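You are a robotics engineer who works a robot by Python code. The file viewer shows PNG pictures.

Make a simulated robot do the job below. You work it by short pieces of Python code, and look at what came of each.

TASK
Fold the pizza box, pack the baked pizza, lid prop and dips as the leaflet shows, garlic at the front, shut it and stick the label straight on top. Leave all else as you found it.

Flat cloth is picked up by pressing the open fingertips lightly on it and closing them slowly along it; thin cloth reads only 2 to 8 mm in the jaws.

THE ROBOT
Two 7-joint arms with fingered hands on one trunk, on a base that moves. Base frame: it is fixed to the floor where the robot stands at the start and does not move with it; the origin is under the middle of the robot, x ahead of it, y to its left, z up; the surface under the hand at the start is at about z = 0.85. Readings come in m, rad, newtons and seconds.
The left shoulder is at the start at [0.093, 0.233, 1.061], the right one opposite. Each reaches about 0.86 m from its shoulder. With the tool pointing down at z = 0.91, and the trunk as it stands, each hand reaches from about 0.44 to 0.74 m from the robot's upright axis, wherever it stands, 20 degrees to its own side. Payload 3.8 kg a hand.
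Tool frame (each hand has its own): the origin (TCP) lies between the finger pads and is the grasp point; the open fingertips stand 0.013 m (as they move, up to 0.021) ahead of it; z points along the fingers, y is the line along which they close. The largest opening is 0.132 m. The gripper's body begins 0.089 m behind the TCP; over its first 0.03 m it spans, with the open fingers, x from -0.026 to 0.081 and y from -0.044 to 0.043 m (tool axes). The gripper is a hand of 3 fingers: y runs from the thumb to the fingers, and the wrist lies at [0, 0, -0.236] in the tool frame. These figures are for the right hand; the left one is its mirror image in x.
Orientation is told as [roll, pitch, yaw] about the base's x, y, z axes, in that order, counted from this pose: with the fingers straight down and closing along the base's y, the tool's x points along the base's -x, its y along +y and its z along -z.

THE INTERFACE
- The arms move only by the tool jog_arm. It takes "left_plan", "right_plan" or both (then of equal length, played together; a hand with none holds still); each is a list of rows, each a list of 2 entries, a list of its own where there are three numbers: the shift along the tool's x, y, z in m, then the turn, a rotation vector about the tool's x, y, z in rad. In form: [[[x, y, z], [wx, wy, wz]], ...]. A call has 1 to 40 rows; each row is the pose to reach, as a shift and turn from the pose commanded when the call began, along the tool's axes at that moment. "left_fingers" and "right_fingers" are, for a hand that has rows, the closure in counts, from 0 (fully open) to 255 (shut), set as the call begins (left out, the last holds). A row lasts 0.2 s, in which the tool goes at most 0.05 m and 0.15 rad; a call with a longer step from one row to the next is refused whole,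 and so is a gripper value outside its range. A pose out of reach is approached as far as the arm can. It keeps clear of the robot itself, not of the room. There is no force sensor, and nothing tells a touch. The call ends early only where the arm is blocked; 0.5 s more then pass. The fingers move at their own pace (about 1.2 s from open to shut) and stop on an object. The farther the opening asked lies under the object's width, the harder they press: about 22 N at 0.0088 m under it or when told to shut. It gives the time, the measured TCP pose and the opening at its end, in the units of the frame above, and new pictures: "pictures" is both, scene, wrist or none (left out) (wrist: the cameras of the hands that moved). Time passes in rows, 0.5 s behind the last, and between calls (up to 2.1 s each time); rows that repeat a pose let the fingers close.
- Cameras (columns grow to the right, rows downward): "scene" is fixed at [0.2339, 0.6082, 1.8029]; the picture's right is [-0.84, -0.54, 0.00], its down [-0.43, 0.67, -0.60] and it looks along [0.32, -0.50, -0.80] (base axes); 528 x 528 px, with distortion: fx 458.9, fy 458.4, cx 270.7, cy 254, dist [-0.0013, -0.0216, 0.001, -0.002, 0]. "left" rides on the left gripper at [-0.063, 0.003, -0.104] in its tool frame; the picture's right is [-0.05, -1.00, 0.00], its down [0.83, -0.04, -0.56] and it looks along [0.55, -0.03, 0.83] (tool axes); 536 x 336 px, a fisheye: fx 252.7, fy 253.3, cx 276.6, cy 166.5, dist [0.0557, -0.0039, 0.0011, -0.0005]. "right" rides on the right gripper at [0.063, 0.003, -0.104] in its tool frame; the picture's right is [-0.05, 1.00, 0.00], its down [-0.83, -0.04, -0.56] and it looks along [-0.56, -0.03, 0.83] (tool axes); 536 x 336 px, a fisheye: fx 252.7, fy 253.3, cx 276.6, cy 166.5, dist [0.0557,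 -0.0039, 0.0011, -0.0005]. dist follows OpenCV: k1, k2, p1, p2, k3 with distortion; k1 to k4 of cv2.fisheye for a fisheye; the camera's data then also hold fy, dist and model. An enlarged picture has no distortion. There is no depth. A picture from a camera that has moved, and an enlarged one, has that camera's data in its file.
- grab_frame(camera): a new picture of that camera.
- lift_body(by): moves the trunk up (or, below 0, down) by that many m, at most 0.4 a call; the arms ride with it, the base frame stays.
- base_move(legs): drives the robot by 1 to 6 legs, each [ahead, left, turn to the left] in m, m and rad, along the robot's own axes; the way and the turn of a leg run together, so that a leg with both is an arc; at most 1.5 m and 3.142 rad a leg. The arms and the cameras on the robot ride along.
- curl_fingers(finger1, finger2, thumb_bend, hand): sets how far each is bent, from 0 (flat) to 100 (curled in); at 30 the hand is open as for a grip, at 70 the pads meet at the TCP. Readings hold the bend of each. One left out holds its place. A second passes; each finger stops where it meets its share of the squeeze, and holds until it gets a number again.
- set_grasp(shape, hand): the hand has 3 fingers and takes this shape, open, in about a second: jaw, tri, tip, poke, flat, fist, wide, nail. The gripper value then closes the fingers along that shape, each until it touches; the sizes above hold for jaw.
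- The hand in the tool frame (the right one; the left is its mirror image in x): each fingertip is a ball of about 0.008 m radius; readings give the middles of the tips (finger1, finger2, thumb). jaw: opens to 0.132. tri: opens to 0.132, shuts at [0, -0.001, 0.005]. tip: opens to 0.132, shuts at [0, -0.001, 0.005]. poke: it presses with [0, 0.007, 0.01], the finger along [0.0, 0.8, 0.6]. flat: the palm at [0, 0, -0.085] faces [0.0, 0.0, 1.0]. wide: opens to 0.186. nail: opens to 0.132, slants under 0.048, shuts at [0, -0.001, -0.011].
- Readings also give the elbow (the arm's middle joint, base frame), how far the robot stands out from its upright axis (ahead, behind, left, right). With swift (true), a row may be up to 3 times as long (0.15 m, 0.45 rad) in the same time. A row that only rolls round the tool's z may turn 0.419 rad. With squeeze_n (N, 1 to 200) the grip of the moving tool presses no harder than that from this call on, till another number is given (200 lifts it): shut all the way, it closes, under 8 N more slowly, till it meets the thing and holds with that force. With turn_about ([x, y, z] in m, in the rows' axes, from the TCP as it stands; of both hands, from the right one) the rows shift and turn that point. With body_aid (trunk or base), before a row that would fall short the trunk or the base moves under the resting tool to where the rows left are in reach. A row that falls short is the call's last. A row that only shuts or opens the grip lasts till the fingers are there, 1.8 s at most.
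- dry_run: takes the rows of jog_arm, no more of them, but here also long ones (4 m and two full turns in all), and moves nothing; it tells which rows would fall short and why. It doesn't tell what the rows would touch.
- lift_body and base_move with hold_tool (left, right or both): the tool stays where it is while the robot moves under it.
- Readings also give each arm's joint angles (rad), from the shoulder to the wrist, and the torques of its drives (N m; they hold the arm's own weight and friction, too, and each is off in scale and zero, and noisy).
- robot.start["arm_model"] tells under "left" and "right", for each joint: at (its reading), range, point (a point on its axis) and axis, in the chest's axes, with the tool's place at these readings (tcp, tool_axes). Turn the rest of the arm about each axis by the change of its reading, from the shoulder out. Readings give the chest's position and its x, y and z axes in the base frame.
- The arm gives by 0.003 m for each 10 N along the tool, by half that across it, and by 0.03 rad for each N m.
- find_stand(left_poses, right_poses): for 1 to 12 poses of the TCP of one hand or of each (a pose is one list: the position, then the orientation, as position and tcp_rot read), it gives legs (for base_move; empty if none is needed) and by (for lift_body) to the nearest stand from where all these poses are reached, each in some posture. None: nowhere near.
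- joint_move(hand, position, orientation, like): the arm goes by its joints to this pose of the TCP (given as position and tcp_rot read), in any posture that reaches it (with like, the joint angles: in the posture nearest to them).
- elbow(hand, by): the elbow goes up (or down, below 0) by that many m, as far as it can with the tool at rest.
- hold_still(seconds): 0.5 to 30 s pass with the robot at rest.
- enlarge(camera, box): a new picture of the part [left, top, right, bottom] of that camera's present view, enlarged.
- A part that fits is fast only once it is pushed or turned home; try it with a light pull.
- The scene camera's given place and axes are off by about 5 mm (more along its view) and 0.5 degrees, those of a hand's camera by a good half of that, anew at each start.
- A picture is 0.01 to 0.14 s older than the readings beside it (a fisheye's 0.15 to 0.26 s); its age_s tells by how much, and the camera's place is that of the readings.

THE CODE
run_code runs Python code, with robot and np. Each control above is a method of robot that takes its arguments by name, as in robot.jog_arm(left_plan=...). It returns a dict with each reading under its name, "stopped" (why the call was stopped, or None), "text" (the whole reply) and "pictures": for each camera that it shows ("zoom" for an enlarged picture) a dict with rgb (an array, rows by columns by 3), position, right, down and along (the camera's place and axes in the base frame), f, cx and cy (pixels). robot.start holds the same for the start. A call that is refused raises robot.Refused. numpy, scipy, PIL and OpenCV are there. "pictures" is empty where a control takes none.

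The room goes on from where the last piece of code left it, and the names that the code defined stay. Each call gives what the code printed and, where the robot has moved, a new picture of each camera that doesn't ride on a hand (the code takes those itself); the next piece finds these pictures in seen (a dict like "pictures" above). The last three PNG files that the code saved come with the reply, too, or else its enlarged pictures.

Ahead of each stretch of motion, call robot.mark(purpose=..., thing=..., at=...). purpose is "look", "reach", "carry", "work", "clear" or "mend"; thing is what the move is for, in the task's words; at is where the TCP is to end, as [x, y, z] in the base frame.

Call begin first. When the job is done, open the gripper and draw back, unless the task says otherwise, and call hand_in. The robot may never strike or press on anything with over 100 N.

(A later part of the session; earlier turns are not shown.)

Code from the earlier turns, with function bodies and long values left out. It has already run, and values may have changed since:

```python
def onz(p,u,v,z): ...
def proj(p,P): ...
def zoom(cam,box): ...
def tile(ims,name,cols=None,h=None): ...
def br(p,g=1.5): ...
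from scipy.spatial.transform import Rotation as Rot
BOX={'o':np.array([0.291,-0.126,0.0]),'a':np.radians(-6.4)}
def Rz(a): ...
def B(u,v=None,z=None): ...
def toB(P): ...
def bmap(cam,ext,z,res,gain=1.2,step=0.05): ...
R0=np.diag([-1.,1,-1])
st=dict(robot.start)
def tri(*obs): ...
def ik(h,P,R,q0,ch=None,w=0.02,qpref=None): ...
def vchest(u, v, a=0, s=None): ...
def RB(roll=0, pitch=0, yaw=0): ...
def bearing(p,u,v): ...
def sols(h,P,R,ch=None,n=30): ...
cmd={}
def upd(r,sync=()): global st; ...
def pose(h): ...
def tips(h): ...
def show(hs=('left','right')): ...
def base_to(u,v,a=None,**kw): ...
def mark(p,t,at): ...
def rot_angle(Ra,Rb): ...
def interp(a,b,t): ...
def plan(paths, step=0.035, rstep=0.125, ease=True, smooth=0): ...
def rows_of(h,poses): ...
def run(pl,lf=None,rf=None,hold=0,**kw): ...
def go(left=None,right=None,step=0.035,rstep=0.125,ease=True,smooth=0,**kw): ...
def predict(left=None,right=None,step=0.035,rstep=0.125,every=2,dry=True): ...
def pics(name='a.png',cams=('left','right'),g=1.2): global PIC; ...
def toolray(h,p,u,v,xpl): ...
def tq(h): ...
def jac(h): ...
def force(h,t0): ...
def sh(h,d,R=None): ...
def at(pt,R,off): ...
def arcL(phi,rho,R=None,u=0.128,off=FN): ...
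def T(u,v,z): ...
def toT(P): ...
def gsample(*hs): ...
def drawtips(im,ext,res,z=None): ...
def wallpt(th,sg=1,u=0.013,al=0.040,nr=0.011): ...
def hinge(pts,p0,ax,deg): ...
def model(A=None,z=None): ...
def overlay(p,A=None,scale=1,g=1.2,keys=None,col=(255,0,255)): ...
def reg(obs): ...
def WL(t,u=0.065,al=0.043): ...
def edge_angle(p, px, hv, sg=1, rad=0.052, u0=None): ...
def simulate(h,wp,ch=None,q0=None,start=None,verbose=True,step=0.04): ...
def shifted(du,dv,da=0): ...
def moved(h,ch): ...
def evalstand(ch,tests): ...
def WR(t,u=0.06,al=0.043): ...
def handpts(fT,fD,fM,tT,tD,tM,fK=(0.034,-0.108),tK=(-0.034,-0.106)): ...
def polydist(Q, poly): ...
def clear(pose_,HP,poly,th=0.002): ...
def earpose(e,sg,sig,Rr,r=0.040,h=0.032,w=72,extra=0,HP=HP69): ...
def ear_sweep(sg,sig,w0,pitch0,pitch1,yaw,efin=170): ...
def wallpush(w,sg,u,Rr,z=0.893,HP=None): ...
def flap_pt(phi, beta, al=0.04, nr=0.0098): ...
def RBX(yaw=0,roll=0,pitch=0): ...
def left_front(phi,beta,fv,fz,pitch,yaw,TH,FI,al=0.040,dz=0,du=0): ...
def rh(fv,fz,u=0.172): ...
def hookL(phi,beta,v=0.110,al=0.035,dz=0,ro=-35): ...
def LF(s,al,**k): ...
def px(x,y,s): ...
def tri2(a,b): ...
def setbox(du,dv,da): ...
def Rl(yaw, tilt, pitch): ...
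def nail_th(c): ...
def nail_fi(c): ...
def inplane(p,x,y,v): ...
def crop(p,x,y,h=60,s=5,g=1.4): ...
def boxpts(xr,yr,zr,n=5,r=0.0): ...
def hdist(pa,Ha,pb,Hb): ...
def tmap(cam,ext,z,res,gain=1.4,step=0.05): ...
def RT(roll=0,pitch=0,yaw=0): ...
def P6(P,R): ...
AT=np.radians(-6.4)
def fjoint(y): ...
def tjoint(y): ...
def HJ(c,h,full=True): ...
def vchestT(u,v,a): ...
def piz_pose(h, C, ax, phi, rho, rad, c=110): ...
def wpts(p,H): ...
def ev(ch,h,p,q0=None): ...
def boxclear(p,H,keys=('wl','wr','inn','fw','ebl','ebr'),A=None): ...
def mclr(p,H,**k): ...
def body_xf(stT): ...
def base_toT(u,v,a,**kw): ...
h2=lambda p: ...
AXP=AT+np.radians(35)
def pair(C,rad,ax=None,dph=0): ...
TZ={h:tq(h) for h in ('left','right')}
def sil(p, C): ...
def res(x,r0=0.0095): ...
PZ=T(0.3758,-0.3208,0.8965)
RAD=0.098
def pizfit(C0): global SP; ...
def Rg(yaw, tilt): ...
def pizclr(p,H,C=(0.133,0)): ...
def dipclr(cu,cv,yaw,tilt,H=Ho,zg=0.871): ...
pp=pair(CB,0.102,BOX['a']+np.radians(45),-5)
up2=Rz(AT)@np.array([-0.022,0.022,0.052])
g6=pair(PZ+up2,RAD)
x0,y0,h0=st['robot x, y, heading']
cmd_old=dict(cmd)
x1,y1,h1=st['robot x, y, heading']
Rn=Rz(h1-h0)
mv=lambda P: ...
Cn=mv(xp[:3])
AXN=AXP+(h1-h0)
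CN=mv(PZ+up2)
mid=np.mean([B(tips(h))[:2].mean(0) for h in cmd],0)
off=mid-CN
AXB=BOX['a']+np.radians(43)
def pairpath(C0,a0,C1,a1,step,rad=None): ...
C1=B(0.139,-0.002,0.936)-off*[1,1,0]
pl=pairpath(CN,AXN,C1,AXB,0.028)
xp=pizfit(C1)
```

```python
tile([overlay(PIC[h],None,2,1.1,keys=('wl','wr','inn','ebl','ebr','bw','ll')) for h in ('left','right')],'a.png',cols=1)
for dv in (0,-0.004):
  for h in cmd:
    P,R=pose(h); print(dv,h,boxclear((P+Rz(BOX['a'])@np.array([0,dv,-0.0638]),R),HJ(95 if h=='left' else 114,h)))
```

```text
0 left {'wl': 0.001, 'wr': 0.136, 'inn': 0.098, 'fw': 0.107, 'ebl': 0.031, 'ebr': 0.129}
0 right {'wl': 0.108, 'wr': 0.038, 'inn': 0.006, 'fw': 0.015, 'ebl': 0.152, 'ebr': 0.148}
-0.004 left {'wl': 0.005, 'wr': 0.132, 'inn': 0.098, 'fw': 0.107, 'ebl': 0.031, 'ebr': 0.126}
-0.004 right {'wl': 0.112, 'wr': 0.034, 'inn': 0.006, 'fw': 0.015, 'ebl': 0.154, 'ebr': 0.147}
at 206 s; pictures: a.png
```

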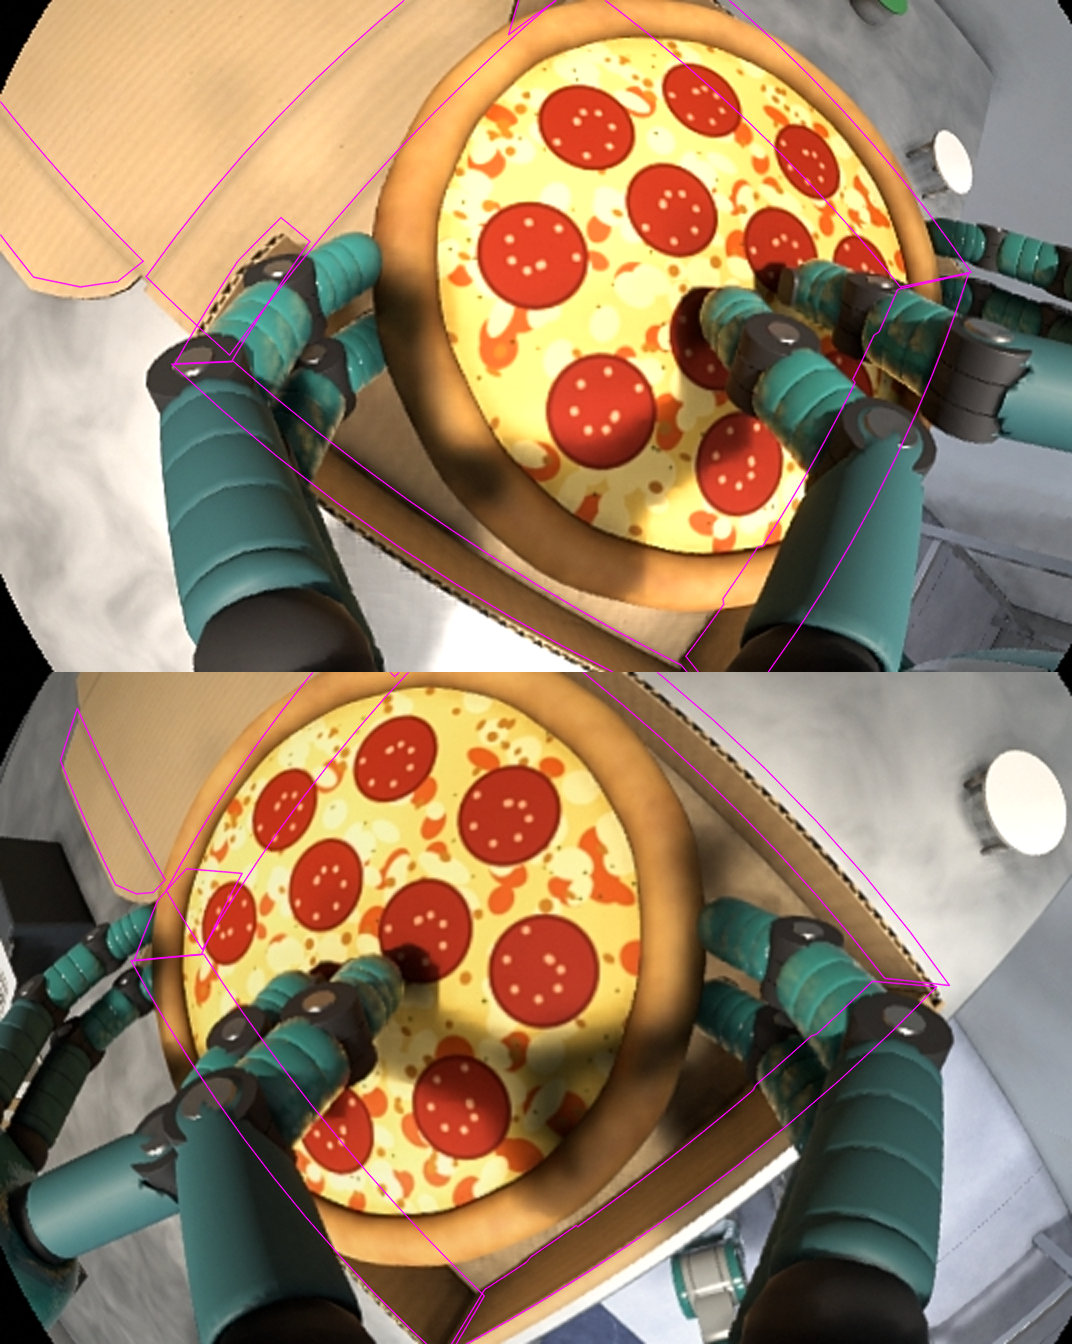

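```python
setbox(-0.0025,0.004,0)
C2=C1+Rz(BOX['a'])@np.array([-0.003,0.0005,-0.0635])
pl=pairpath(C1,AXB,C2,AXB,0.016)
mark('carry','pizza',pl['right'][-1][0])
r=run(pl)
show(); print((force('left',TZ['left'])),force('right',TZ['right']))
pics('a.png',g=1.1)
```

```text
box T [-0.105   0.0145  0.    ] angle rel table -0.009
left tcp [0.1737 0.042  0.8842] err mm [ 0.2  7.1 -1.3] rot [ 0.005 -0.     0.012] w 0.0841 elb [0.01 0.45 1.12] q [ 2.06  1.45 -1.59  1.87 -1.47  0.68 -1.14]
   tips [[0.2233, 0.0617, 0.8773], [0.2071, 0.073, 0.8634], [0.1365, 0.0128, 0.8904]] tool [[-0.0118, 0.0523, 0.0047], [0.012, 0.0484, 0.0052], [-0.0001, -0.0475, 0.0042]] bend [44.0, 46.0, 47.0]
right tcp [ 0.088  -0.0434  0.8883] err mm [-7.1 -1.1  2.3] rot [-0.004  0.014 -0.004] w 0.0765 elb [-0.19 -0.24  1.15] q [ 2.33  0.6  -1.59  1.64 -1.81  1.3   0.37]
   tips [[0.0685, -0.0844, 0.8806], [0.0541, -0.0686, 0.8701], [0.1205, -0.0096, 0.8941]] tool [[0.0114, 0.0443, 0.0051], [-0.0124, 0.044, 0.005], [0.0005, -0.0471, 0.0037]] bend [48.0, 48.0, 47.0]
[ 3.2 14.6  7.8] [-10.7 -10.4   0.9]
at 207 s; pictures: scene, a.png
```

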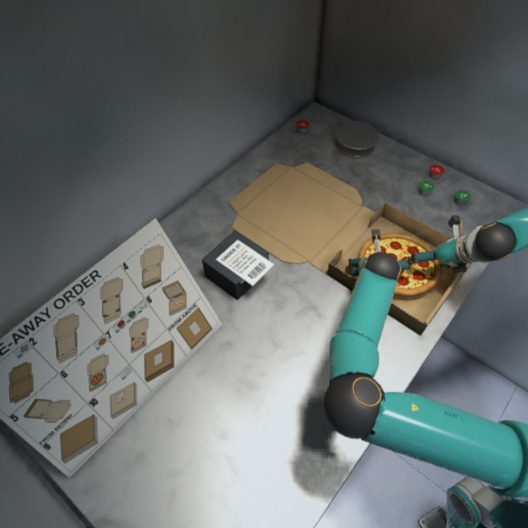

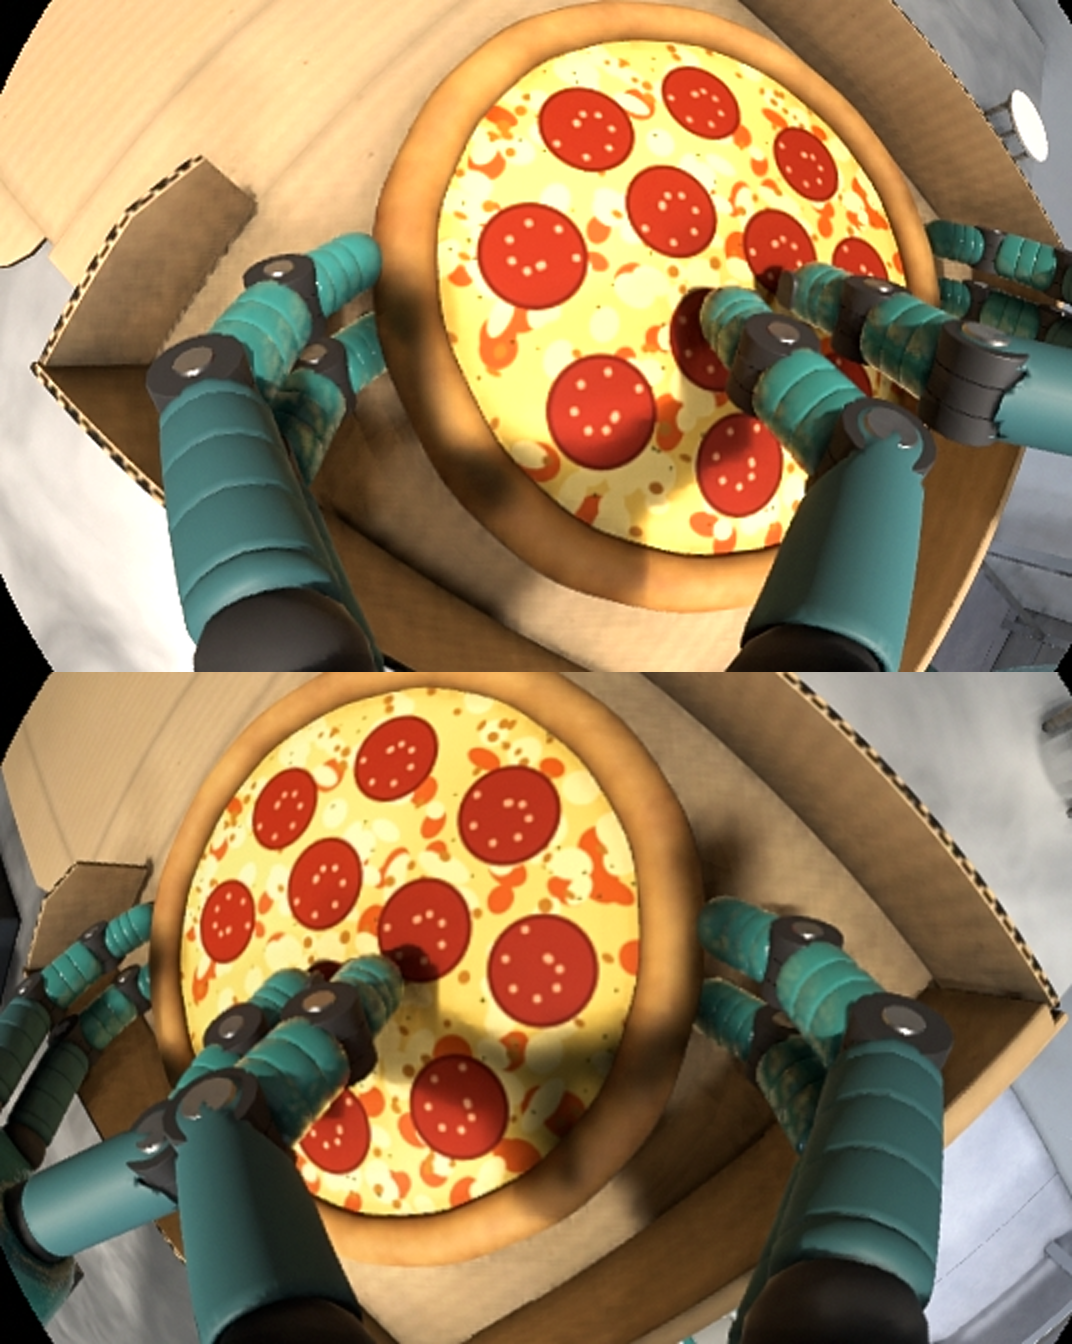

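```python
dz={'left':-0.0015,'right':-0.0075}
dn=lambda ps,k_=0:{h:(ps[h][0]+np.array([0,0,dz[h]+k_]),ps[h][1]) for h in ps}
a=dn(pair(C2,RAD,AXB)); b=dn(pair(C2,0.104,AXB)); c=dn(pair(C2,0.1105,AXB))
mark('carry','pizza',c['right'][0])
r=run({h:[interp(cmd[h],a[h],0.6),a[h]] for h in a})
r=run({h:[b[h],c[h]] for h in a},lf=102,rf=102)
show(); pics('a.png',g=1.1)
```

```text
left tcp [0.177  0.0453 0.8826] err mm [-5.7  1.9 -1.4] rot [ 0.002 -0.003 -0.007] w 0.0794 elb [0.01 0.45 1.13] q [ 2.06  1.45 -1.6   1.85 -1.43  0.67 -1.2 ]
   tips [[0.2251, 0.0628, 0.8759], [0.2093, 0.0734, 0.8621], [0.141, 0.0174, 0.8882]] tool [[-0.0116, 0.05, 0.005], [0.0115, 0.0456, 0.006], [-0.0004, -0.0457, 0.0047]] bend [45.0, 47.0, 46.0]
right tcp [ 0.0821 -0.0474  0.8819] err mm [-3.9  3.4  3.4] rot [0.002 0.006 0.007] w 0.0763 elb [-0.19 -0.25  1.15] q [ 2.32  0.62 -1.6   1.68 -1.83  1.29  0.39]
   tips [[0.0619, -0.0918, 0.8729], [0.051, -0.0719, 0.8625], [0.1146, -0.0131, 0.8882]] tool [[0.0123, 0.0477, 0.0059], [-0.0119, 0.0419, 0.0066], [0.0006, -0.0475, 0.0038]] bend [46.0, 49.0, 47.0]
at 209 s; pictures: scene, a.png
```

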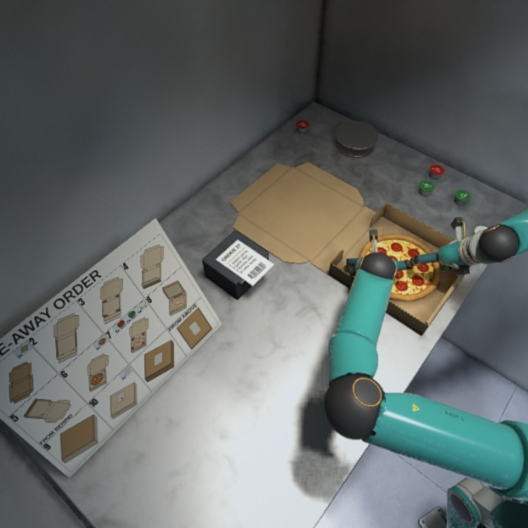

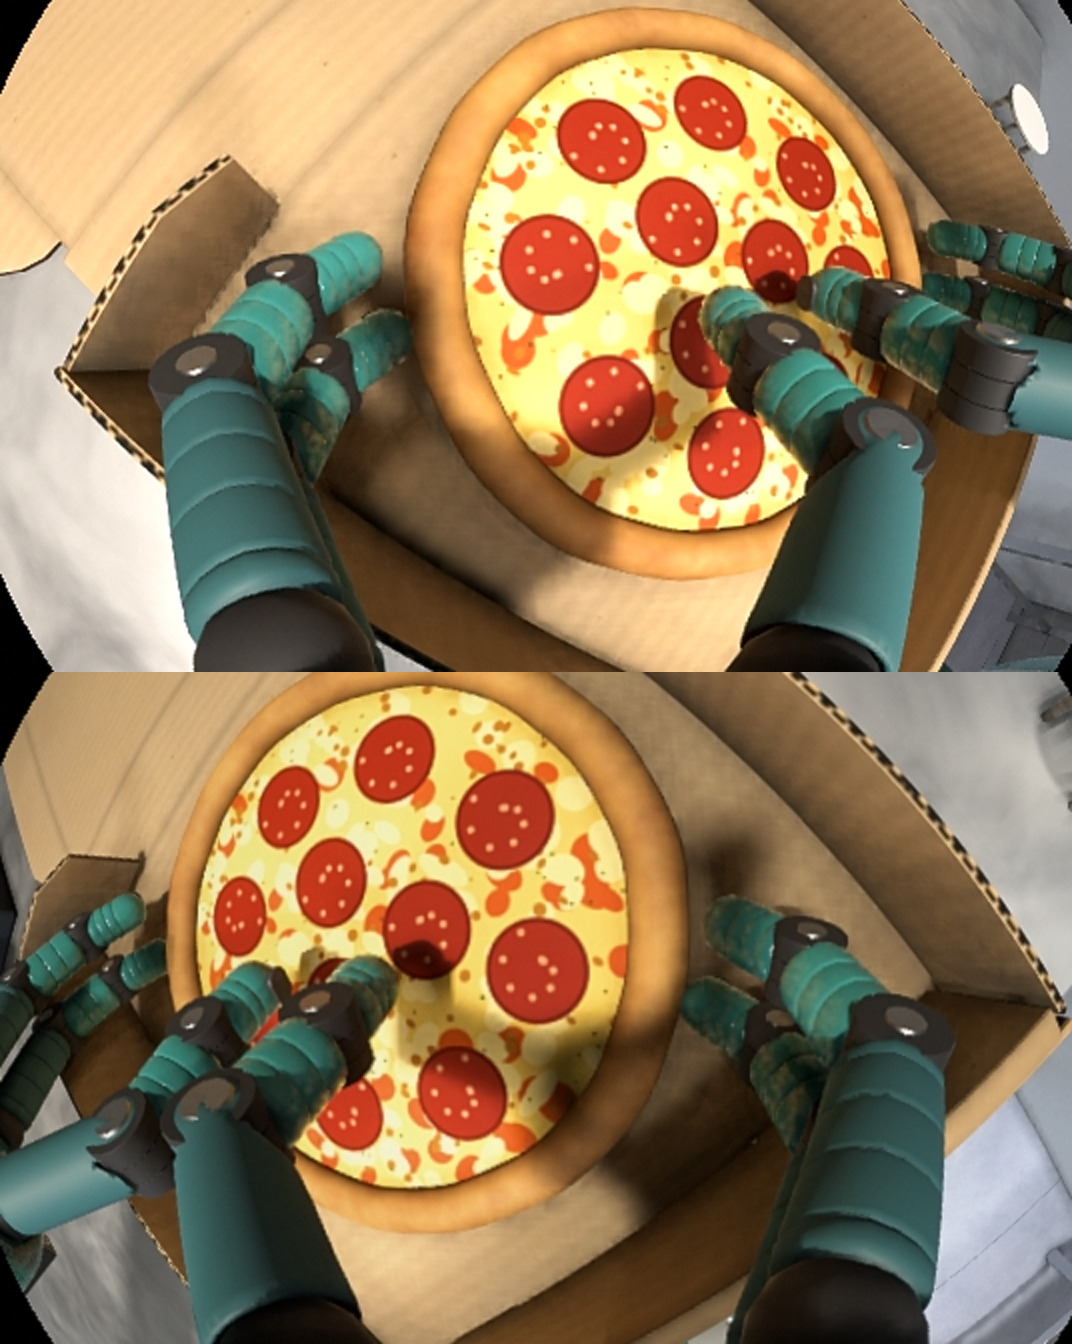

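```python
d=dn(pair(C2,0.112,AXB),0.012); e=dn(pair(C2,0.112,AXB),0.062)
Rpr=RT(yaw=125); ppre=(T(-0.085,-0.22,0.935),Rpr)
Lwait=(T(0.10,0.17,1.00),RT(yaw=0)); Lwait=(T(0.09,0.20,1.00),cmd['left'][1])
rm=(T(-0.05,-0.12,0.965),interp(e['right'],ppre,0.5)[1])
wl_=[d['left'],e['left'],interp(e['left'],Lwait,0.6),Lwait]; wr_=[d['right'],e['right'],rm,ppre]
simulate('left',wl_,verbose=False); simulate('right',wr_)
pl=plan({'left':wl_,'right':wr_},step=[0.014,0.03,0.035,0.035],smooth=0.5)
print([min(boxclear(p,HJ(102,'right')).values()) for p in pl['right']],[min(boxclear(p,HJ(102,'left')).values()) for p in pl['left']])
mark('clear','pizza',e['right'][0]); run({h:v[:4] for h,v in pl.items()})
mark('reach','lid prop',ppre[0]); run({h:v[4:] for h,v in pl.items()})
r=upd(robot.set_grasp(shape='tip',hand='right'))
show(); pics('a.png',g=1.2)
```

```text
left min vT 0.199 err 0.0 margin 0.69 elb zmin 1.13
   0 [ 2.32  0.64 -1.59  1.68 -1.82  1.29  0.38] elbT [-0.3  -0.23  1.15] wrT [-0.13  0.    1.1 ] e 0.0 0.0
   1 [ 2.39  0.66 -1.54  1.65 -1.73  1.35  0.31] elbT [-0.31 -0.23  1.18] wrT [-0.13  0.    1.15] e 0.0 0.0
   2 [ 2.36  0.83 -1.47  1.52 -1.45  1.48  0.06] elbT [-0.34 -0.28  1.18] wrT [-0.11 -0.1   1.19] e 0.0 0.0
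   3 [ 2.25  0.96 -1.48  1.35 -1.29  1.61 -0.18] elbT [-0.37 -0.32  1.15] wrT [-0.08 -0.22  1.17] e 0.0 0.0
right min vT -0.318 err 0.0 margin 0.4 elb zmin 1.15
[0.0, 0.011, 0.025, 0.027, 0.026, 0.041, 0.043, 0.042, 0.059, 0.071] [0.008, 0.019, 0.036, 0.034, 0.031, 0.048, 0.065, 0.08, 0.091, 0.096]
left tcp [0.1903 0.1897 0.9992] err mm [-2.9  2.4 -0.8] rot [ 0.002 -0.002 -0.003] w 0.0798 elb [-0.07  0.55  1.15] q [ 2.1   1.82 -1.4   1.8  -1.04  1.02 -1.63]
   tips [[0.2364, 0.2054, 0.9924], [0.2233, 0.2191, 0.9788], [0.1516, 0.1612, 1.0054]] tool [[-0.0116, 0.0474, 0.0057], [0.0117, 0.047, 0.0053], [0.0005, -0.0483, 0.0039]] bend [46.0, 46.0, 46.0]
right tcp [ 0.0178 -0.2319  0.938 ] err mm [-4.2  2.5  3. ] rot [ 0.    -0.002  0.003] w 0.13 elb [-0.26 -0.34  1.15] q [ 2.26  0.97 -1.48  1.38 -1.28  1.61 -0.16]
   tips [[-0.0347, -0.2851, 0.9335], [-0.0484, -0.2643, 0.9335], [0.0775, -0.1893, 0.9323]] tool [[0.0126, 0.0737, 0.0044], [-0.0123, 0.0727, 0.0043], [0.0002, -0.0733, 0.0058]] bend [31.0, 31.0, 32.0]
at 213 s; pictures: scene, a.png
```

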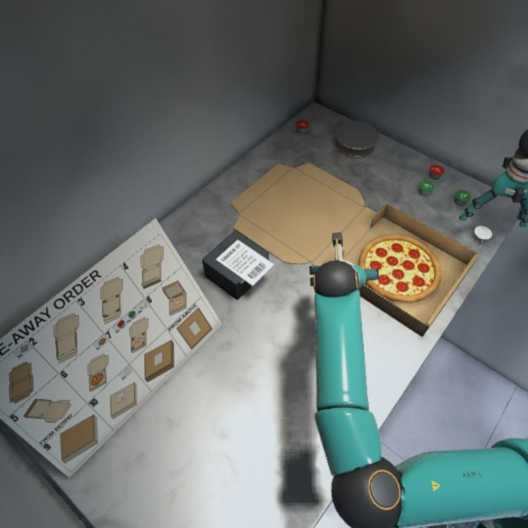

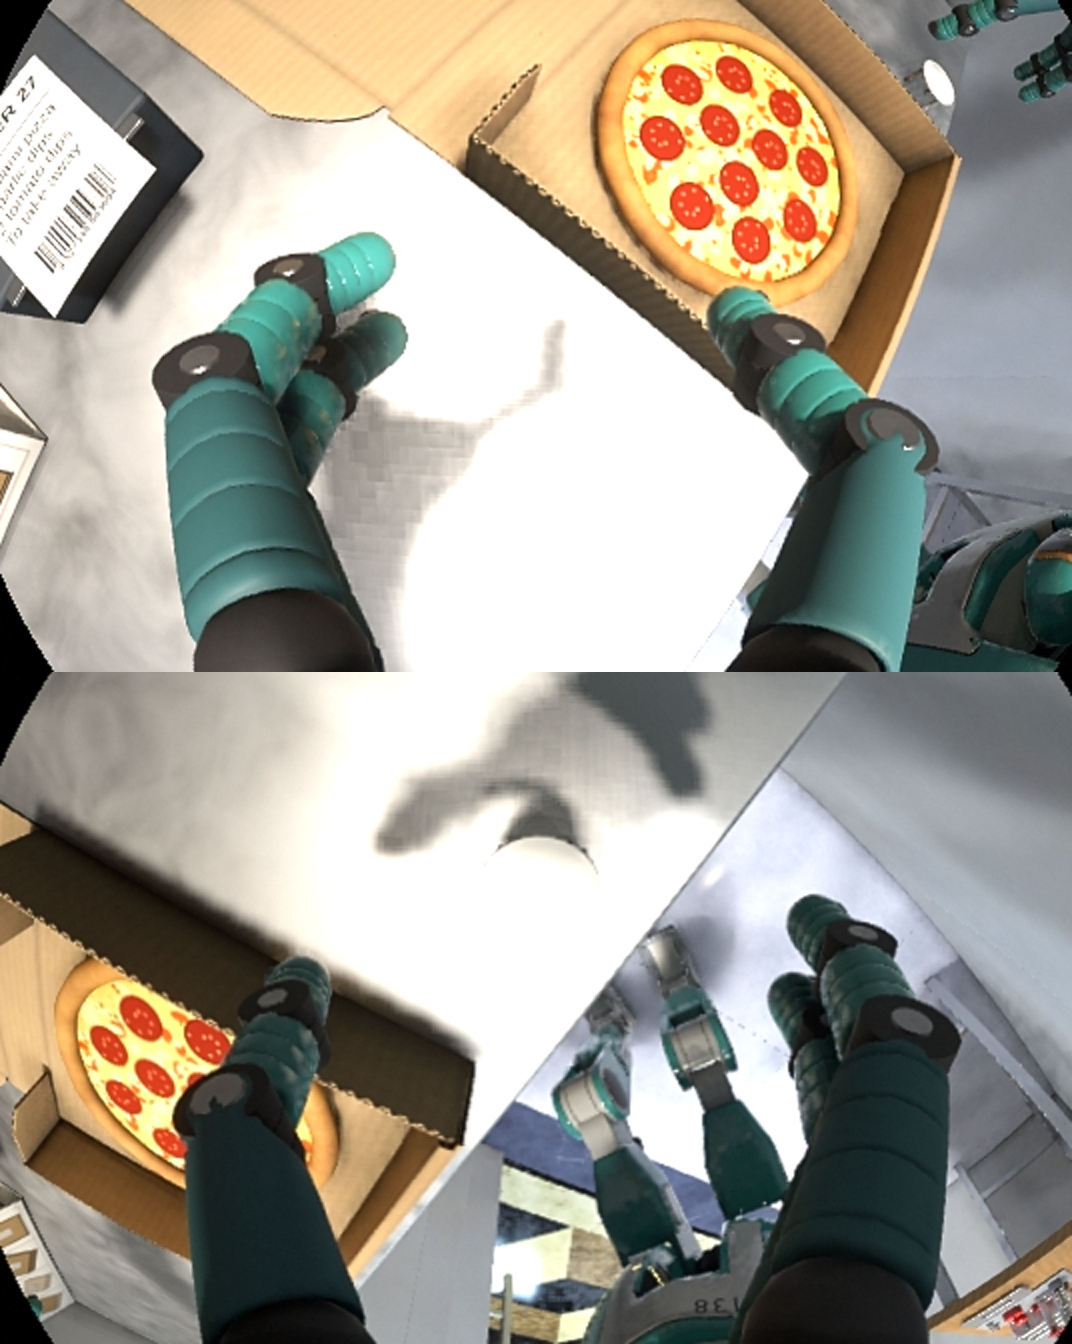

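```python
for h in cmd: cmd[h]=(pose(h)[0],cmd[h][1])
S=robot.grab_frame(camera='scene')['pictures']['scene']
c=proj(S,T(-0.085,-0.22,0.87))[0]; ZS=zoom('scene',[c[0]-20,c[1]-20,c[0]+20,c[1]+20]); ZR=zoom('right',[230,68,315,153]); ZL=zoom('left',[440,18,490,68])
tile([br(ZS,1.0),br(ZR,0.7),br(ZL,0.9)],'a.png')
ext=(-0.04,0.34,-0.17,0.17)
tile([bmap('scene',ext,0.862,0.0005),bmap('left',ext,0.862,0.0005,1.0)],'b.png')
```

```text
at 213 s; pictures: a.png, b.png
```

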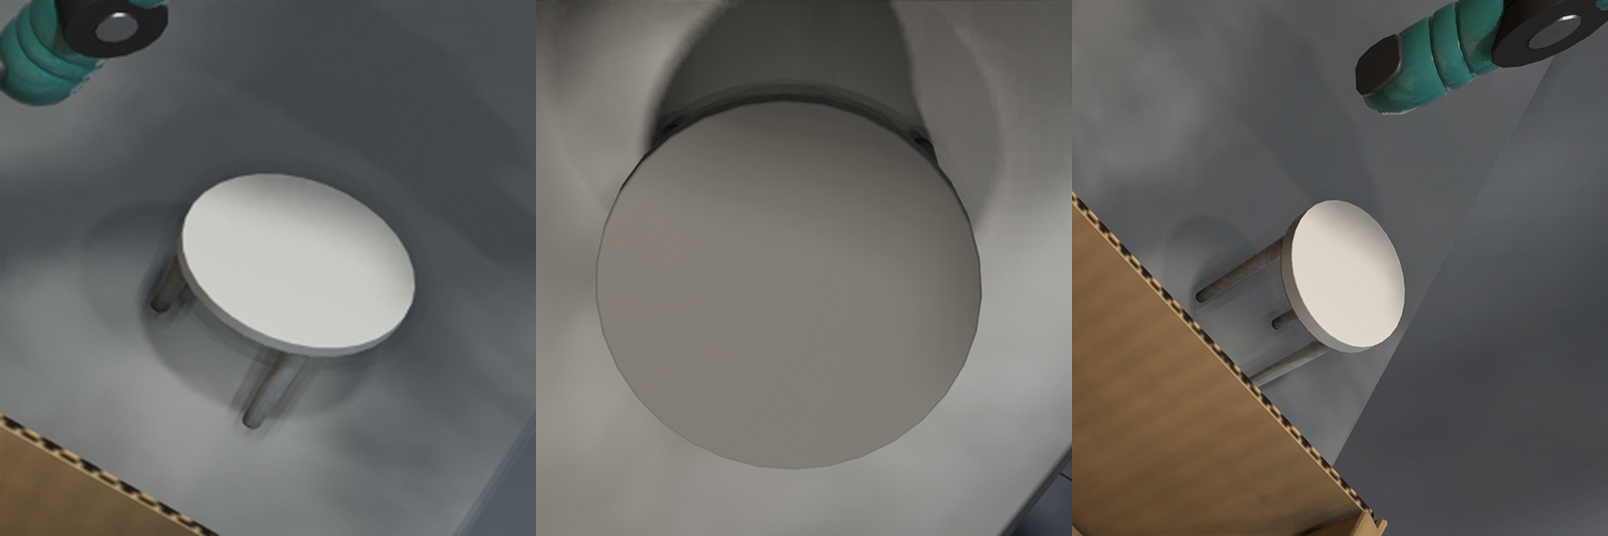

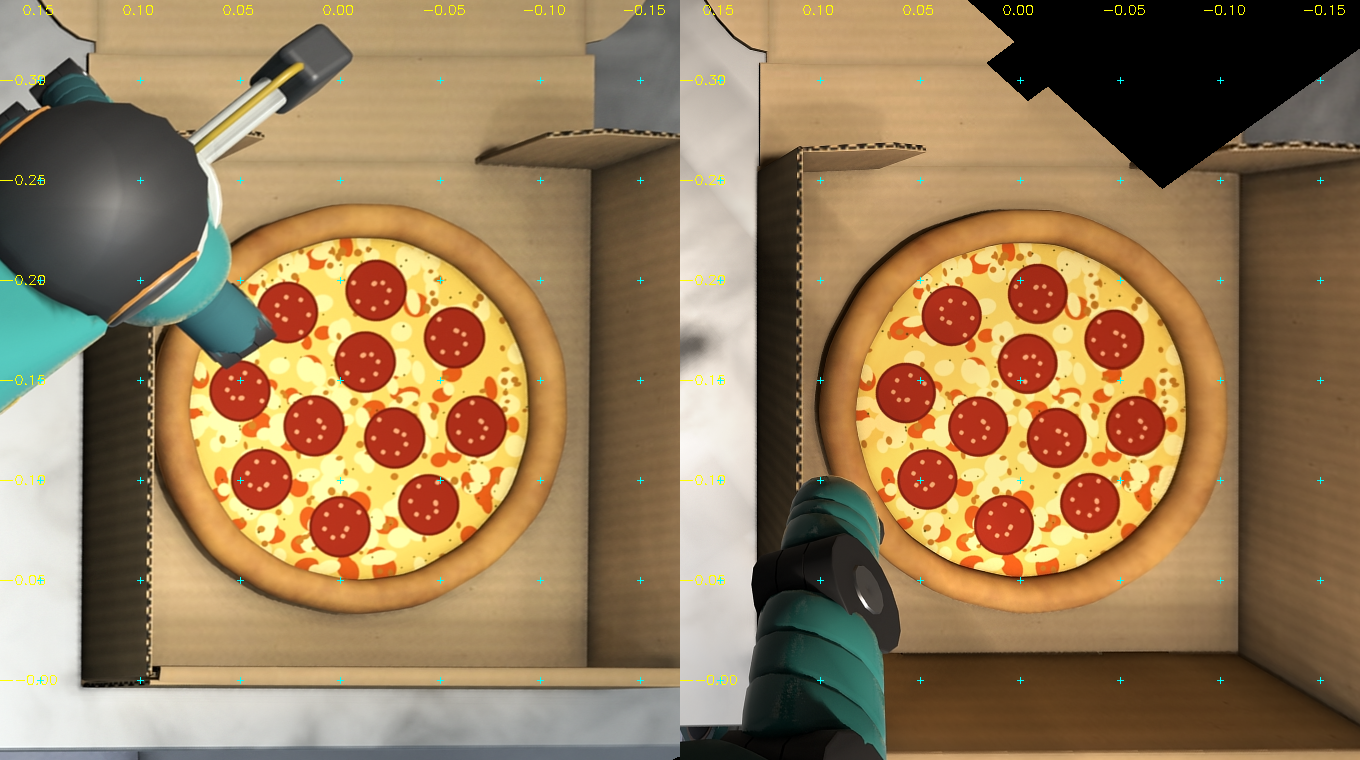

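```python
o=[(ZS,298,260),(ZR,252,284),(ZL,276,273)]
for i,j in ((0,1),(1,2)): Xp,e=tri(o[i],o[j]); print(toT(Xp).round(4),np.round(e,4))
for z in (0.875,0.878,0.881):
    E=[onz(ZR,*p,z) for p in ((60,288),(446,292),(250,100),(256,469))]; print(z,toT(np.mean(E,0)).round(4),np.linalg.norm(E[0]-E[1]).round(4),np.linalg.norm(E[2]-E[3]).round(4))
# leg length from the left view: foot on the table, top of that leg under the disc
ft=onz(ZL,128,298,0.85); print('foot',toT(ft).round(4),[(z,proj(ZL,[ft[0],ft[1],z])[0].round(0).tolist()) for z in (0.87,0.875,0.88)])
ft=onz(ZS,252,424,0.85); print('foot',toT(ft).round(4),toT(onz(ZS,160,307,0.85)).round(4),[(z,toT(onz(ZS,298,260,z)).round(4).tolist()) for z in (0.875,0.88)])
```

```text
[-0.0867 -0.2141  0.8823] [0.0021 0.0021]
[-0.0866 -0.211   0.8749] [0.0007 0.0007]
0.875 [-0.0867 -0.2104  0.875 ] 0.0453 0.0455
0.878 [-0.0861 -0.2114  0.878 ] 0.0445 0.0447
0.881 [-0.0856 -0.2125  0.881 ] 0.0437 0.0439
foot [-0.0673 -0.2048  0.85  ] [(0.87, [203.0, 252.0]), (0.875, [223.0, 239.0]), (0.88, [243.0, 226.0])]
foot [-0.0977 -0.201   0.85  ] [-0.0703 -0.2178  0.85  ] [(0.875, [-0.0883, -0.2221, 0.875]), (0.88, [-0.0886, -0.217, 0.88])]
at 213 s; pictures: none, as the robot has not moved
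```

```python
PR=T(-0.0862,-0.2114,0.8745); pg=(PR-Rpr@np.array([0,0,0.0045]),Rpr)
mark('reach','lid prop',pg[0])
r=go(right=[(pg[0]+np.array([0,0,0.025]),Rpr),pg],step=[0.022,0.014],smooth=0.5,rf=120)
show(); pics('a.png',('right',),g=0.9)
```

```text
left tcp [0.1903 0.1898 0.9991] err mm [-0.   0.1 -0.1] rot [ 0.002 -0.002 -0.003] w 0.0798 elb [-0.07  0.55  1.15] q [ 2.1   1.82 -1.4   1.8  -1.04  1.02 -1.63]
   tips [[0.2364, 0.2055, 0.9923], [0.2233, 0.2192, 0.9787], [0.1516, 0.1613, 1.0053]] tool [[-0.0116, 0.0474, 0.0057], [0.0117, 0.047, 0.0053], [0.0005, -0.0483, 0.0039]] bend [46.0, 46.0, 46.0]
right tcp [ 0.021  -0.2269  0.8775] err mm [ 0.2 -1.1 -1.5] rot [ 0.    -0.002  0.003] w 0.0724 elb [-0.25 -0.34  1.13] q [ 2.18  0.95 -1.52  1.42 -1.33  1.5  -0.14]
   tips [[-0.0052, -0.2609, 0.8735], [-0.0192, -0.2413, 0.8712], [0.0594, -0.1989, 0.8732]] tool [[0.0124, 0.0411, 0.0039], [-0.0117, 0.0411, 0.0062], [-0.0003, -0.0475, 0.0044]] bend [50.0, 50.0, 47.0]
at 215 s; pictures: scene, a.png
```

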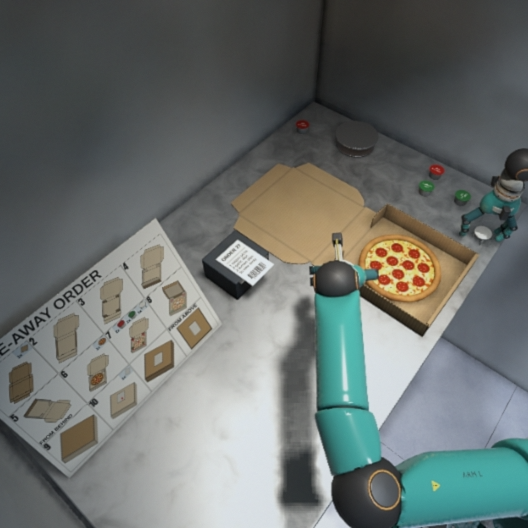

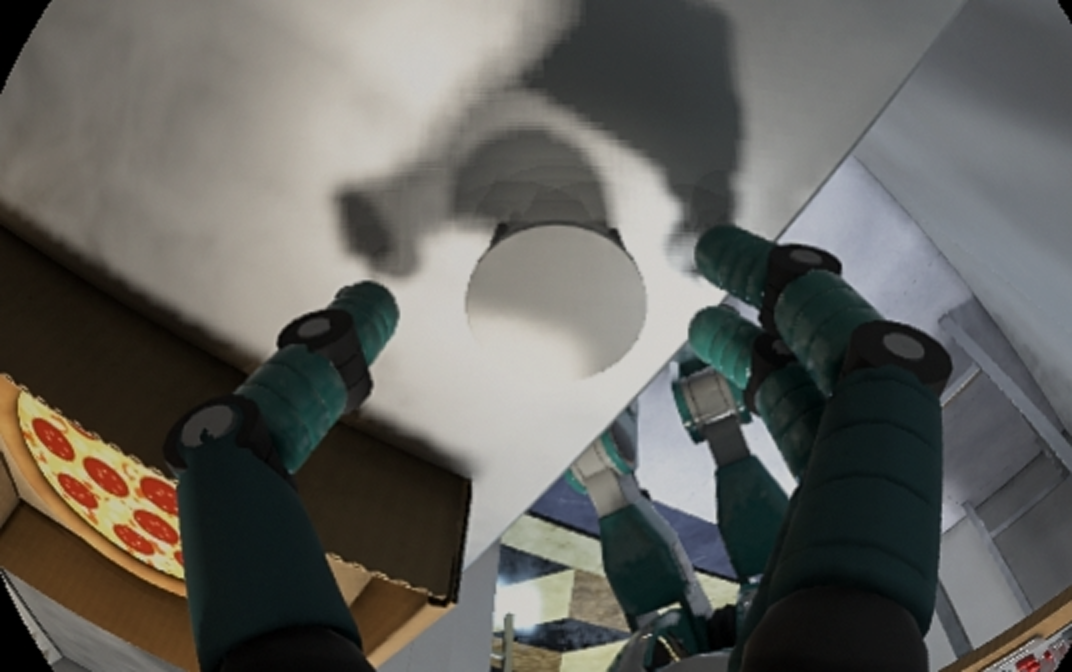

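```python
P,R=pose('right'); q_=onz(PIC['right'],*h2((557,300)),0.8775); print((R.T@(q_-P)).round(4))
mark('work','lid prop',pg[0])
p=(cmd['right'][0]+np.array([0,0,0.001]),Rpr)
r=run({'right':[p]},rf=255,squeeze_n=8,hold=4)
show(); pics('a.png',('right',),g=0.9)
```

```text
[ 0.0025 -0.0006  0.    ]
left tcp [0.1903 0.1897 0.9992] err mm [0. 0. 0.] rot [ 0.002 -0.002 -0.003] w 0.0798 elb [-0.07  0.55  1.15] q [ 2.1   1.82 -1.4   1.8  -1.04  1.02 -1.63]
   tips [[0.2364, 0.2054, 0.9924], [0.2233, 0.2191, 0.9788], [0.1516, 0.1612, 1.0054]] tool [[-0.0116, 0.0474, 0.0057], [0.0117, 0.047, 0.0053], [0.0005, -0.0483, 0.0039]] bend [46.0, 46.0, 46.0]
right tcp [ 0.0199 -0.2251  0.8785] err mm [-0.9  0.7 -1.5] rot [ 0.    -0.002  0.003] w 0.0352 elb [-0.26 -0.34  1.13] q [ 2.18  0.95 -1.52  1.42 -1.33  1.5  -0.14]
   tips [[0.007, -0.25, 0.8725], [-0.0065, -0.2298, 0.8736], [0.0436, -0.2077, 0.8743]] tool [[0.0127, 0.0251, 0.006], [-0.0116, 0.0242, 0.0048], [-0.0003, -0.0294, 0.0043]] bend [60.0, 60.0, 58.0]
at 216 s; pictures: scene, a.png
```

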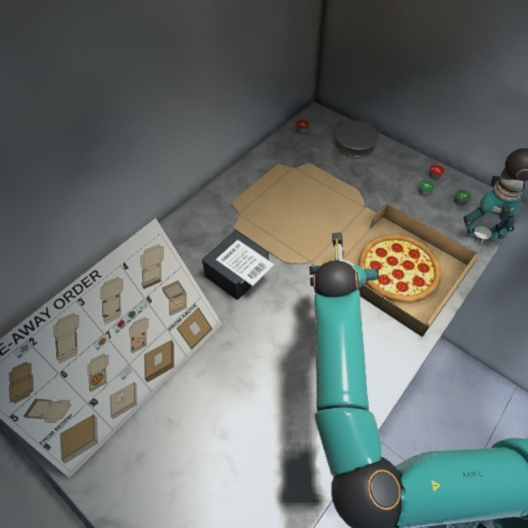

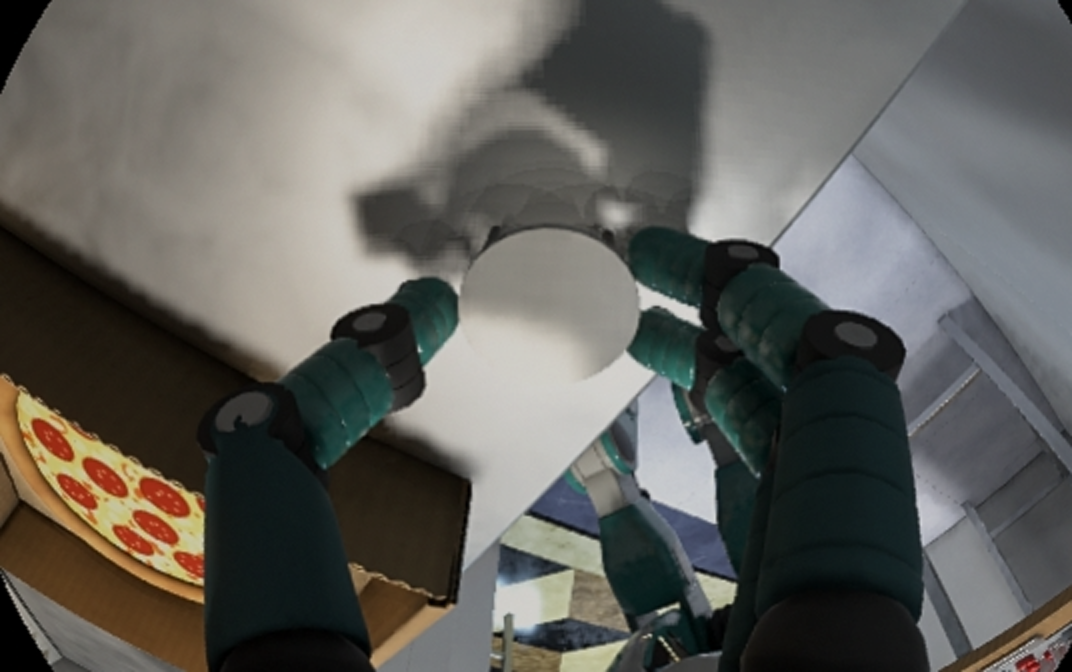

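```python
def RgT(yaw,tilt): return Rz(AT+np.radians(yaw))@Rot.from_euler('y',np.radians(tilt)).as_matrix()@R0
GO=np.array([0,-0.0014,0.0045])
def gp(Pw,R,dz=0): return (np.array(Pw)+np.array([0,0,dz])-R@GO,R)
DA=T(0.108,-0.275,0.868); DB=T(0.012,-0.305,0.868); DT=T(0.116,-0.354,0.868)
seq=[('prop',(B(0.137,-0.003,0.93),Rpr)),('Bup',gp(DB,RgT(240,-18),0.05)),('B',gp(DB,RgT(240,-18))),('FLup',gp(B(0.051,0.082,0.871),RgT(142,-18),0.06)),('FL',gp(B(0.051,0.082,0.871),RgT(142,-18))),
 ('Aup',gp(DA,RgT(125,20),0.05)),('A',gp(DA,RgT(125,20))),('FRup',gp(B(0.048,-0.085,0.871),RgT(38,20),0.06)),('FR',gp(B(0.048,-0.085,0.871),RgT(38,20))),
 ('Tup',gp(DT,RgT(135,25),0.05)),('T',gp(DT,RgT(135,25))),('RR',gp(B(0.222,-0.088,0.871),RgT(135,25)))]
for stand in ((-0.50,0.12,-0.40),(-0.50,0.16,-0.40),(-0.48,0.16,-0.45),(-0.52,0.12,-0.33)):
    ch=vchestT(*stand); q=np.array(st['right_joint angles']); prev=seq[0][1]; o=[]
    for nm,p in seq:
        for t in np.linspace(0.2,1,5): q,e,er,pts=ik('right',*interp(prev,p,t),q,ch,0.01)
        prev=p; o.append('%s q4 %.2f q6 %.2f q7 %.1f v %.2f%s'%(nm,q[3],q[5],q[6],toT(pts[3])[1],' FAIL' if e>0.001 or er>0.01 else ''))
    print(stand,' | '.join(o))
```

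```text
(-0.5, 0.12, -0.4) prop q4 1.07 q6 1.59 q7 0.2 v -0.18 | Bup q4 1.00 q6 1.81 q7 -2.3 v -0.30 | B q4 1.04 q6 1.73 q7 -2.3 v -0.31 | FLup q4 1.18 q6 1.55 q7 0.0 v -0.17 | FL q4 1.23 q6 1.45 q7 0.0 v -0.18 | Aup q4 0.97 q6 1.38 q7 -0.3 v -0.27 | A q4 1.01 q6 1.30 q7 -0.2 v -0.28 | FRup q4 1.29 q6 1.68 q7 1.6 v -0.20 | FR q4 1.33 q6 1.57 q7 1.7 v -0.20 | Tup q4 0.99 q6 1.20 q7 -0.5 v -0.31 | T q4 1.02 q6 1.12 q7 -0.5 v -0.31 | RR q4 1.08 q6 1.28 q7 0.0 v -0.17
(-0.5, 0.16, -0.4) prop q4 1.13 q6 1.58 q7 0.1 v -0.17 | Bup q4 0.92 q6 1.79 q7 -2.5 v -0.27 | B q4 0.97 q6 1.71 q7 -2.4 v -0.28 | FLup q4 1.26 q6 1.54 q7 -0.0 v -0.16 | FL q4 1.31 q6 1.44 q7 -0.0 v -0.17 | Aup q4 0.91 q6 1.36 q7 -0.4 v -0.24 | A q4 0.96 q6 1.28 q7 -0.3 v -0.25 | FRup q4 1.33 q6 1.67 q7 1.6 v -0.19 | FR q4 1.37 q6 1.56 q7 1.6 v -0.19 | Tup q4 0.88 q6 1.20 q7 -0.6 v -0.27 | T q4 0.92 q6 1.11 q7 -0.6 v -0.28 | RR q4 1.13 q6 1.25 q7 -0.0 v -0.16
(-0.48, 0.16, -0.45) prop q4 1.18 q6 1.57 q7 0.2 v -0.18 | Bup q4 0.98 q6 1.79 q7 -2.4 v -0.28 | B q4 1.03 q6 1.71 q7 -2.4 v -0.28 | FLup q4 1.30 q6 1.52 q7 -0.0 v -0.17 | FL q4 1.35 q6 1.42 q7 -0.0 v -0.17 | Aup q4 0.97 q6 1.35 q7 -0.3 v -0.25 | A q4 1.02 q6 1.27 q7 -0.3 v -0.26 | FRup q4 1.37 q6 1.65 q7 1.6 v -0.19 | FR q4 1.42 q6 1.54 q7 1.6 v -0.19 | Tup q4 0.94 q6 1.18 q7 -0.6 v -0.28 | T q4 0.98 q6 1.10 q7 -0.6 v -0.29 | RR q4 1.19 q6 1.24 q7 0.0 v -0.16
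(-0.52, 0.12, -0.33) prop q4 1.05 q6 1.59 q7 0.2 v -0.18 | Bup q4 0.98 q6 1.81 q7 -2.4 v -0.30 | B q4 1.02 q6 1.73 q7 -2.3 v -0.31 | FLup q4 1.17 q6 1.56 q7 0.0 v -0.17 | FL q4 1.22 q6 1.46 q7 -0.0 v -0.17 | Aup q4 0.95 q6 1.38 q7 -0.3 v -0.27 | A q4 0.99 q6 1.30 q7 -0.2 v -0.28 | FRup q4 1.27 q6 1.70 q7 1.6 v -0.20 | FR q4 1.32 q6 1.59 q7 1.7 v -0.20 | Tup q4 0.96 q6 1.21 q7 -0.5 v -0.31 | T q4 1.00 q6 1.13 q7 -0.5 v -0.31 | RR q4 1.06 q6 1.29 q7 0.0 v -0.17
at 216 s; pictures: none, as the robot has not moved
```

```python
p1=(cmd['right'][0]+np.array([0,0,0.05]),Rpr); p2=(T(-0.045,-0.10,0.955),Rpr)
PC=B(0.137,-0.003,0.892)
mark('carry','lid prop',PC)
r=go(right=[p1,p2],step=[0.028,0.035],smooth=0.7)
def step_to(u,v,a,**kw):
    x0,y0,h0=st['robot x, y, heading']; r=base_toT(u,v,a,**kw); return r
r=step_to(-0.50,0.13,-0.38)
print(toB(pose('right')[0]).round(4))
Rp2=Rz(np.arctan2(cmd['right'][1][1,1],cmd['right'][1][0,1])-np.pi/2)@R0
r=go(right=[(B(0.137,-0.003,0.925)+Rp2@np.array([0,0.002,0]),Rp2)],step=0.03)
show(); pics('a.png',g=1.0)
```

```text
base [-0.398  0.114  0.   ] -0.372
baseT [-0.502  0.132  0.   ] -0.381
[ 0.1386 -0.1067  0.9534]
left tcp [0.2479 0.205  0.9987] err mm [ 0.4 -0.2 -0.2] rot [0. 0. 0.] w 0.0798 elb [-0.03  0.54  1.14] q [ 2.1   1.82 -1.4   1.8  -1.04  1.02 -1.63]
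   tips [[0.2928, 0.2238, 0.9919], [0.2788, 0.2366, 0.9782], [0.2112, 0.174, 1.005]] tool [[-0.0116, 0.0474, 0.0057], [0.0117, 0.047, 0.0053], [0.0005, -0.0483, 0.0039]] bend [46.0, 46.0, 46.0]
right tcp [ 0.1338 -0.0037  0.9246] err mm [-1.6  0.5 -0.4] rot [0.001 0.002 0.   ] w 0.0 elb [-0.09 -0.2   1.15] q [ 2.36  0.46 -1.48  1.15 -1.24  1.57  0.13]
   tips [[0.1375, -0.0168, 0.9209], [0.1258, 0.0047, 0.9207], [0.1382, -0.0005, 0.9225]] tool [[0.0124, 0.0055, 0.0037], [-0.0116, 0.0008, 0.0039], [0.0003, -0.0055, 0.0021]] bend [71.0, 73.0, 71.0]
at 222 s; pictures: scene, a.png
```

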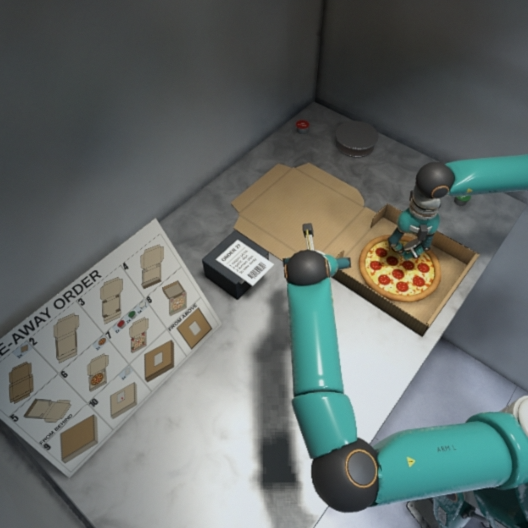

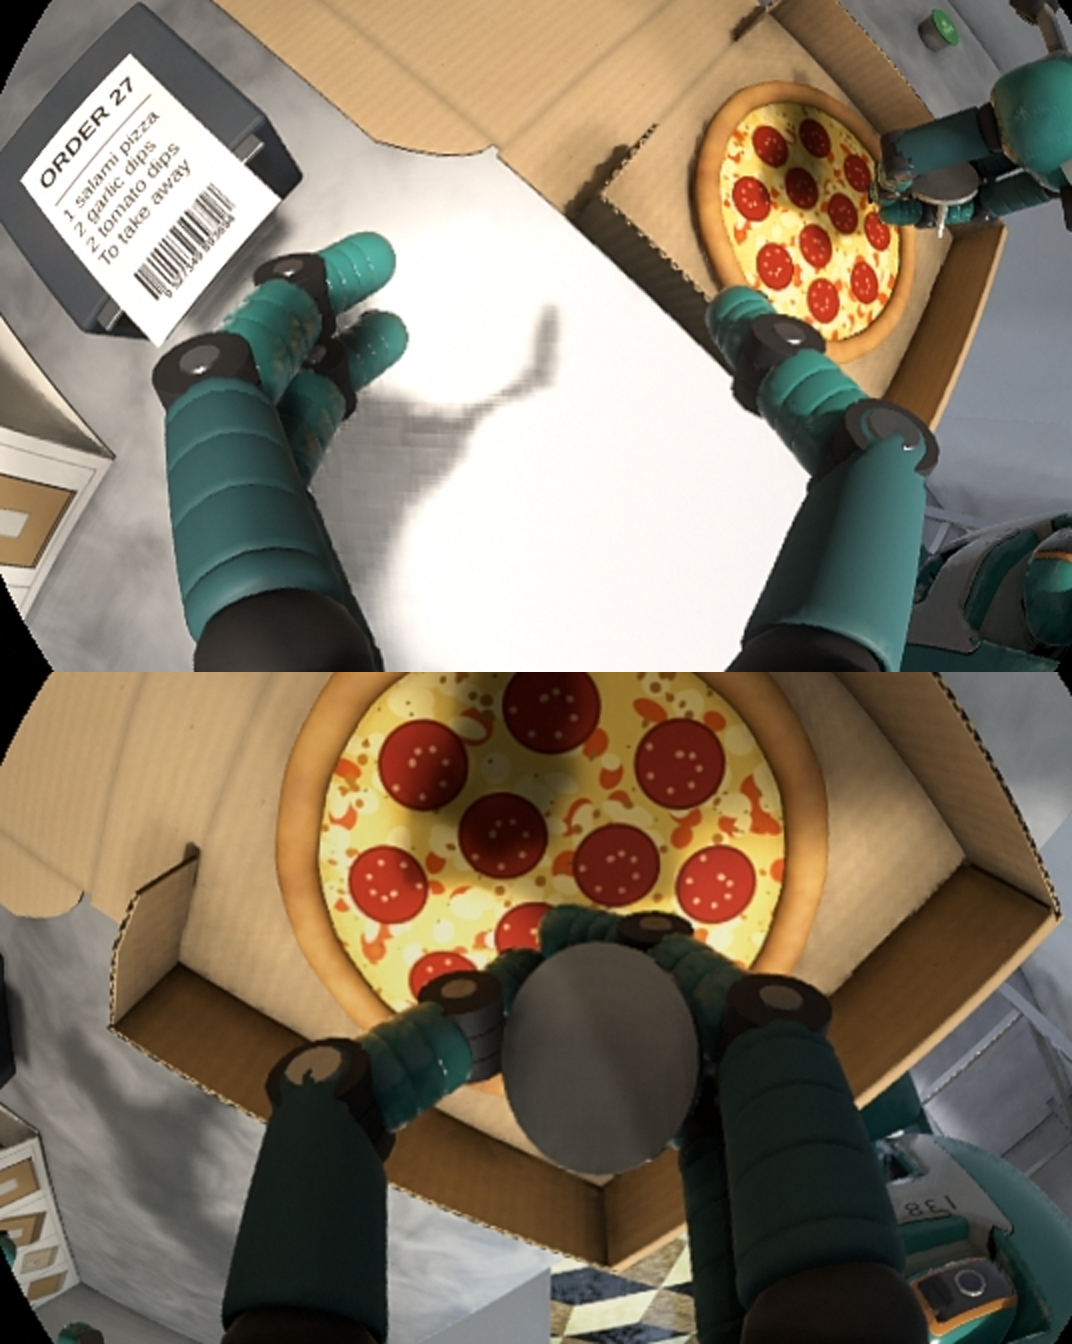

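```python
S=robot.grab_frame(camera='scene')['pictures']['scene']
P,R=pose('right'); c=proj(S,P-R[:,2]*0.03)[0]; ZS=zoom('scene',[c[0]-24,c[1]-24,c[0]+24,c[1]+24]); ZL=zoom('left',[430,55,510,135]); ZR=zoom('right',[215,105,385,275])
tile([br(ZS,1.6),br(ZL,1.6),br(ZR,2.0)],'a.png',h=700)
```

```text
at 222 s; pictures: none, as the robot has not moved
```

View a.png

```text
The path a.png is not an absolute path, it should start with `/`. Maybe you meant /a.png?
```

```python
import os
print(os.getcwd()); tile([br(ZS,1.6),br(ZL,1.6),br(ZR,2.0)],'p1.png',h=600); print(os.path.getsize('p1.png'))
```

```text
/workdir/runs/start0
1392729
at 222 s; pictures: p1.png
```

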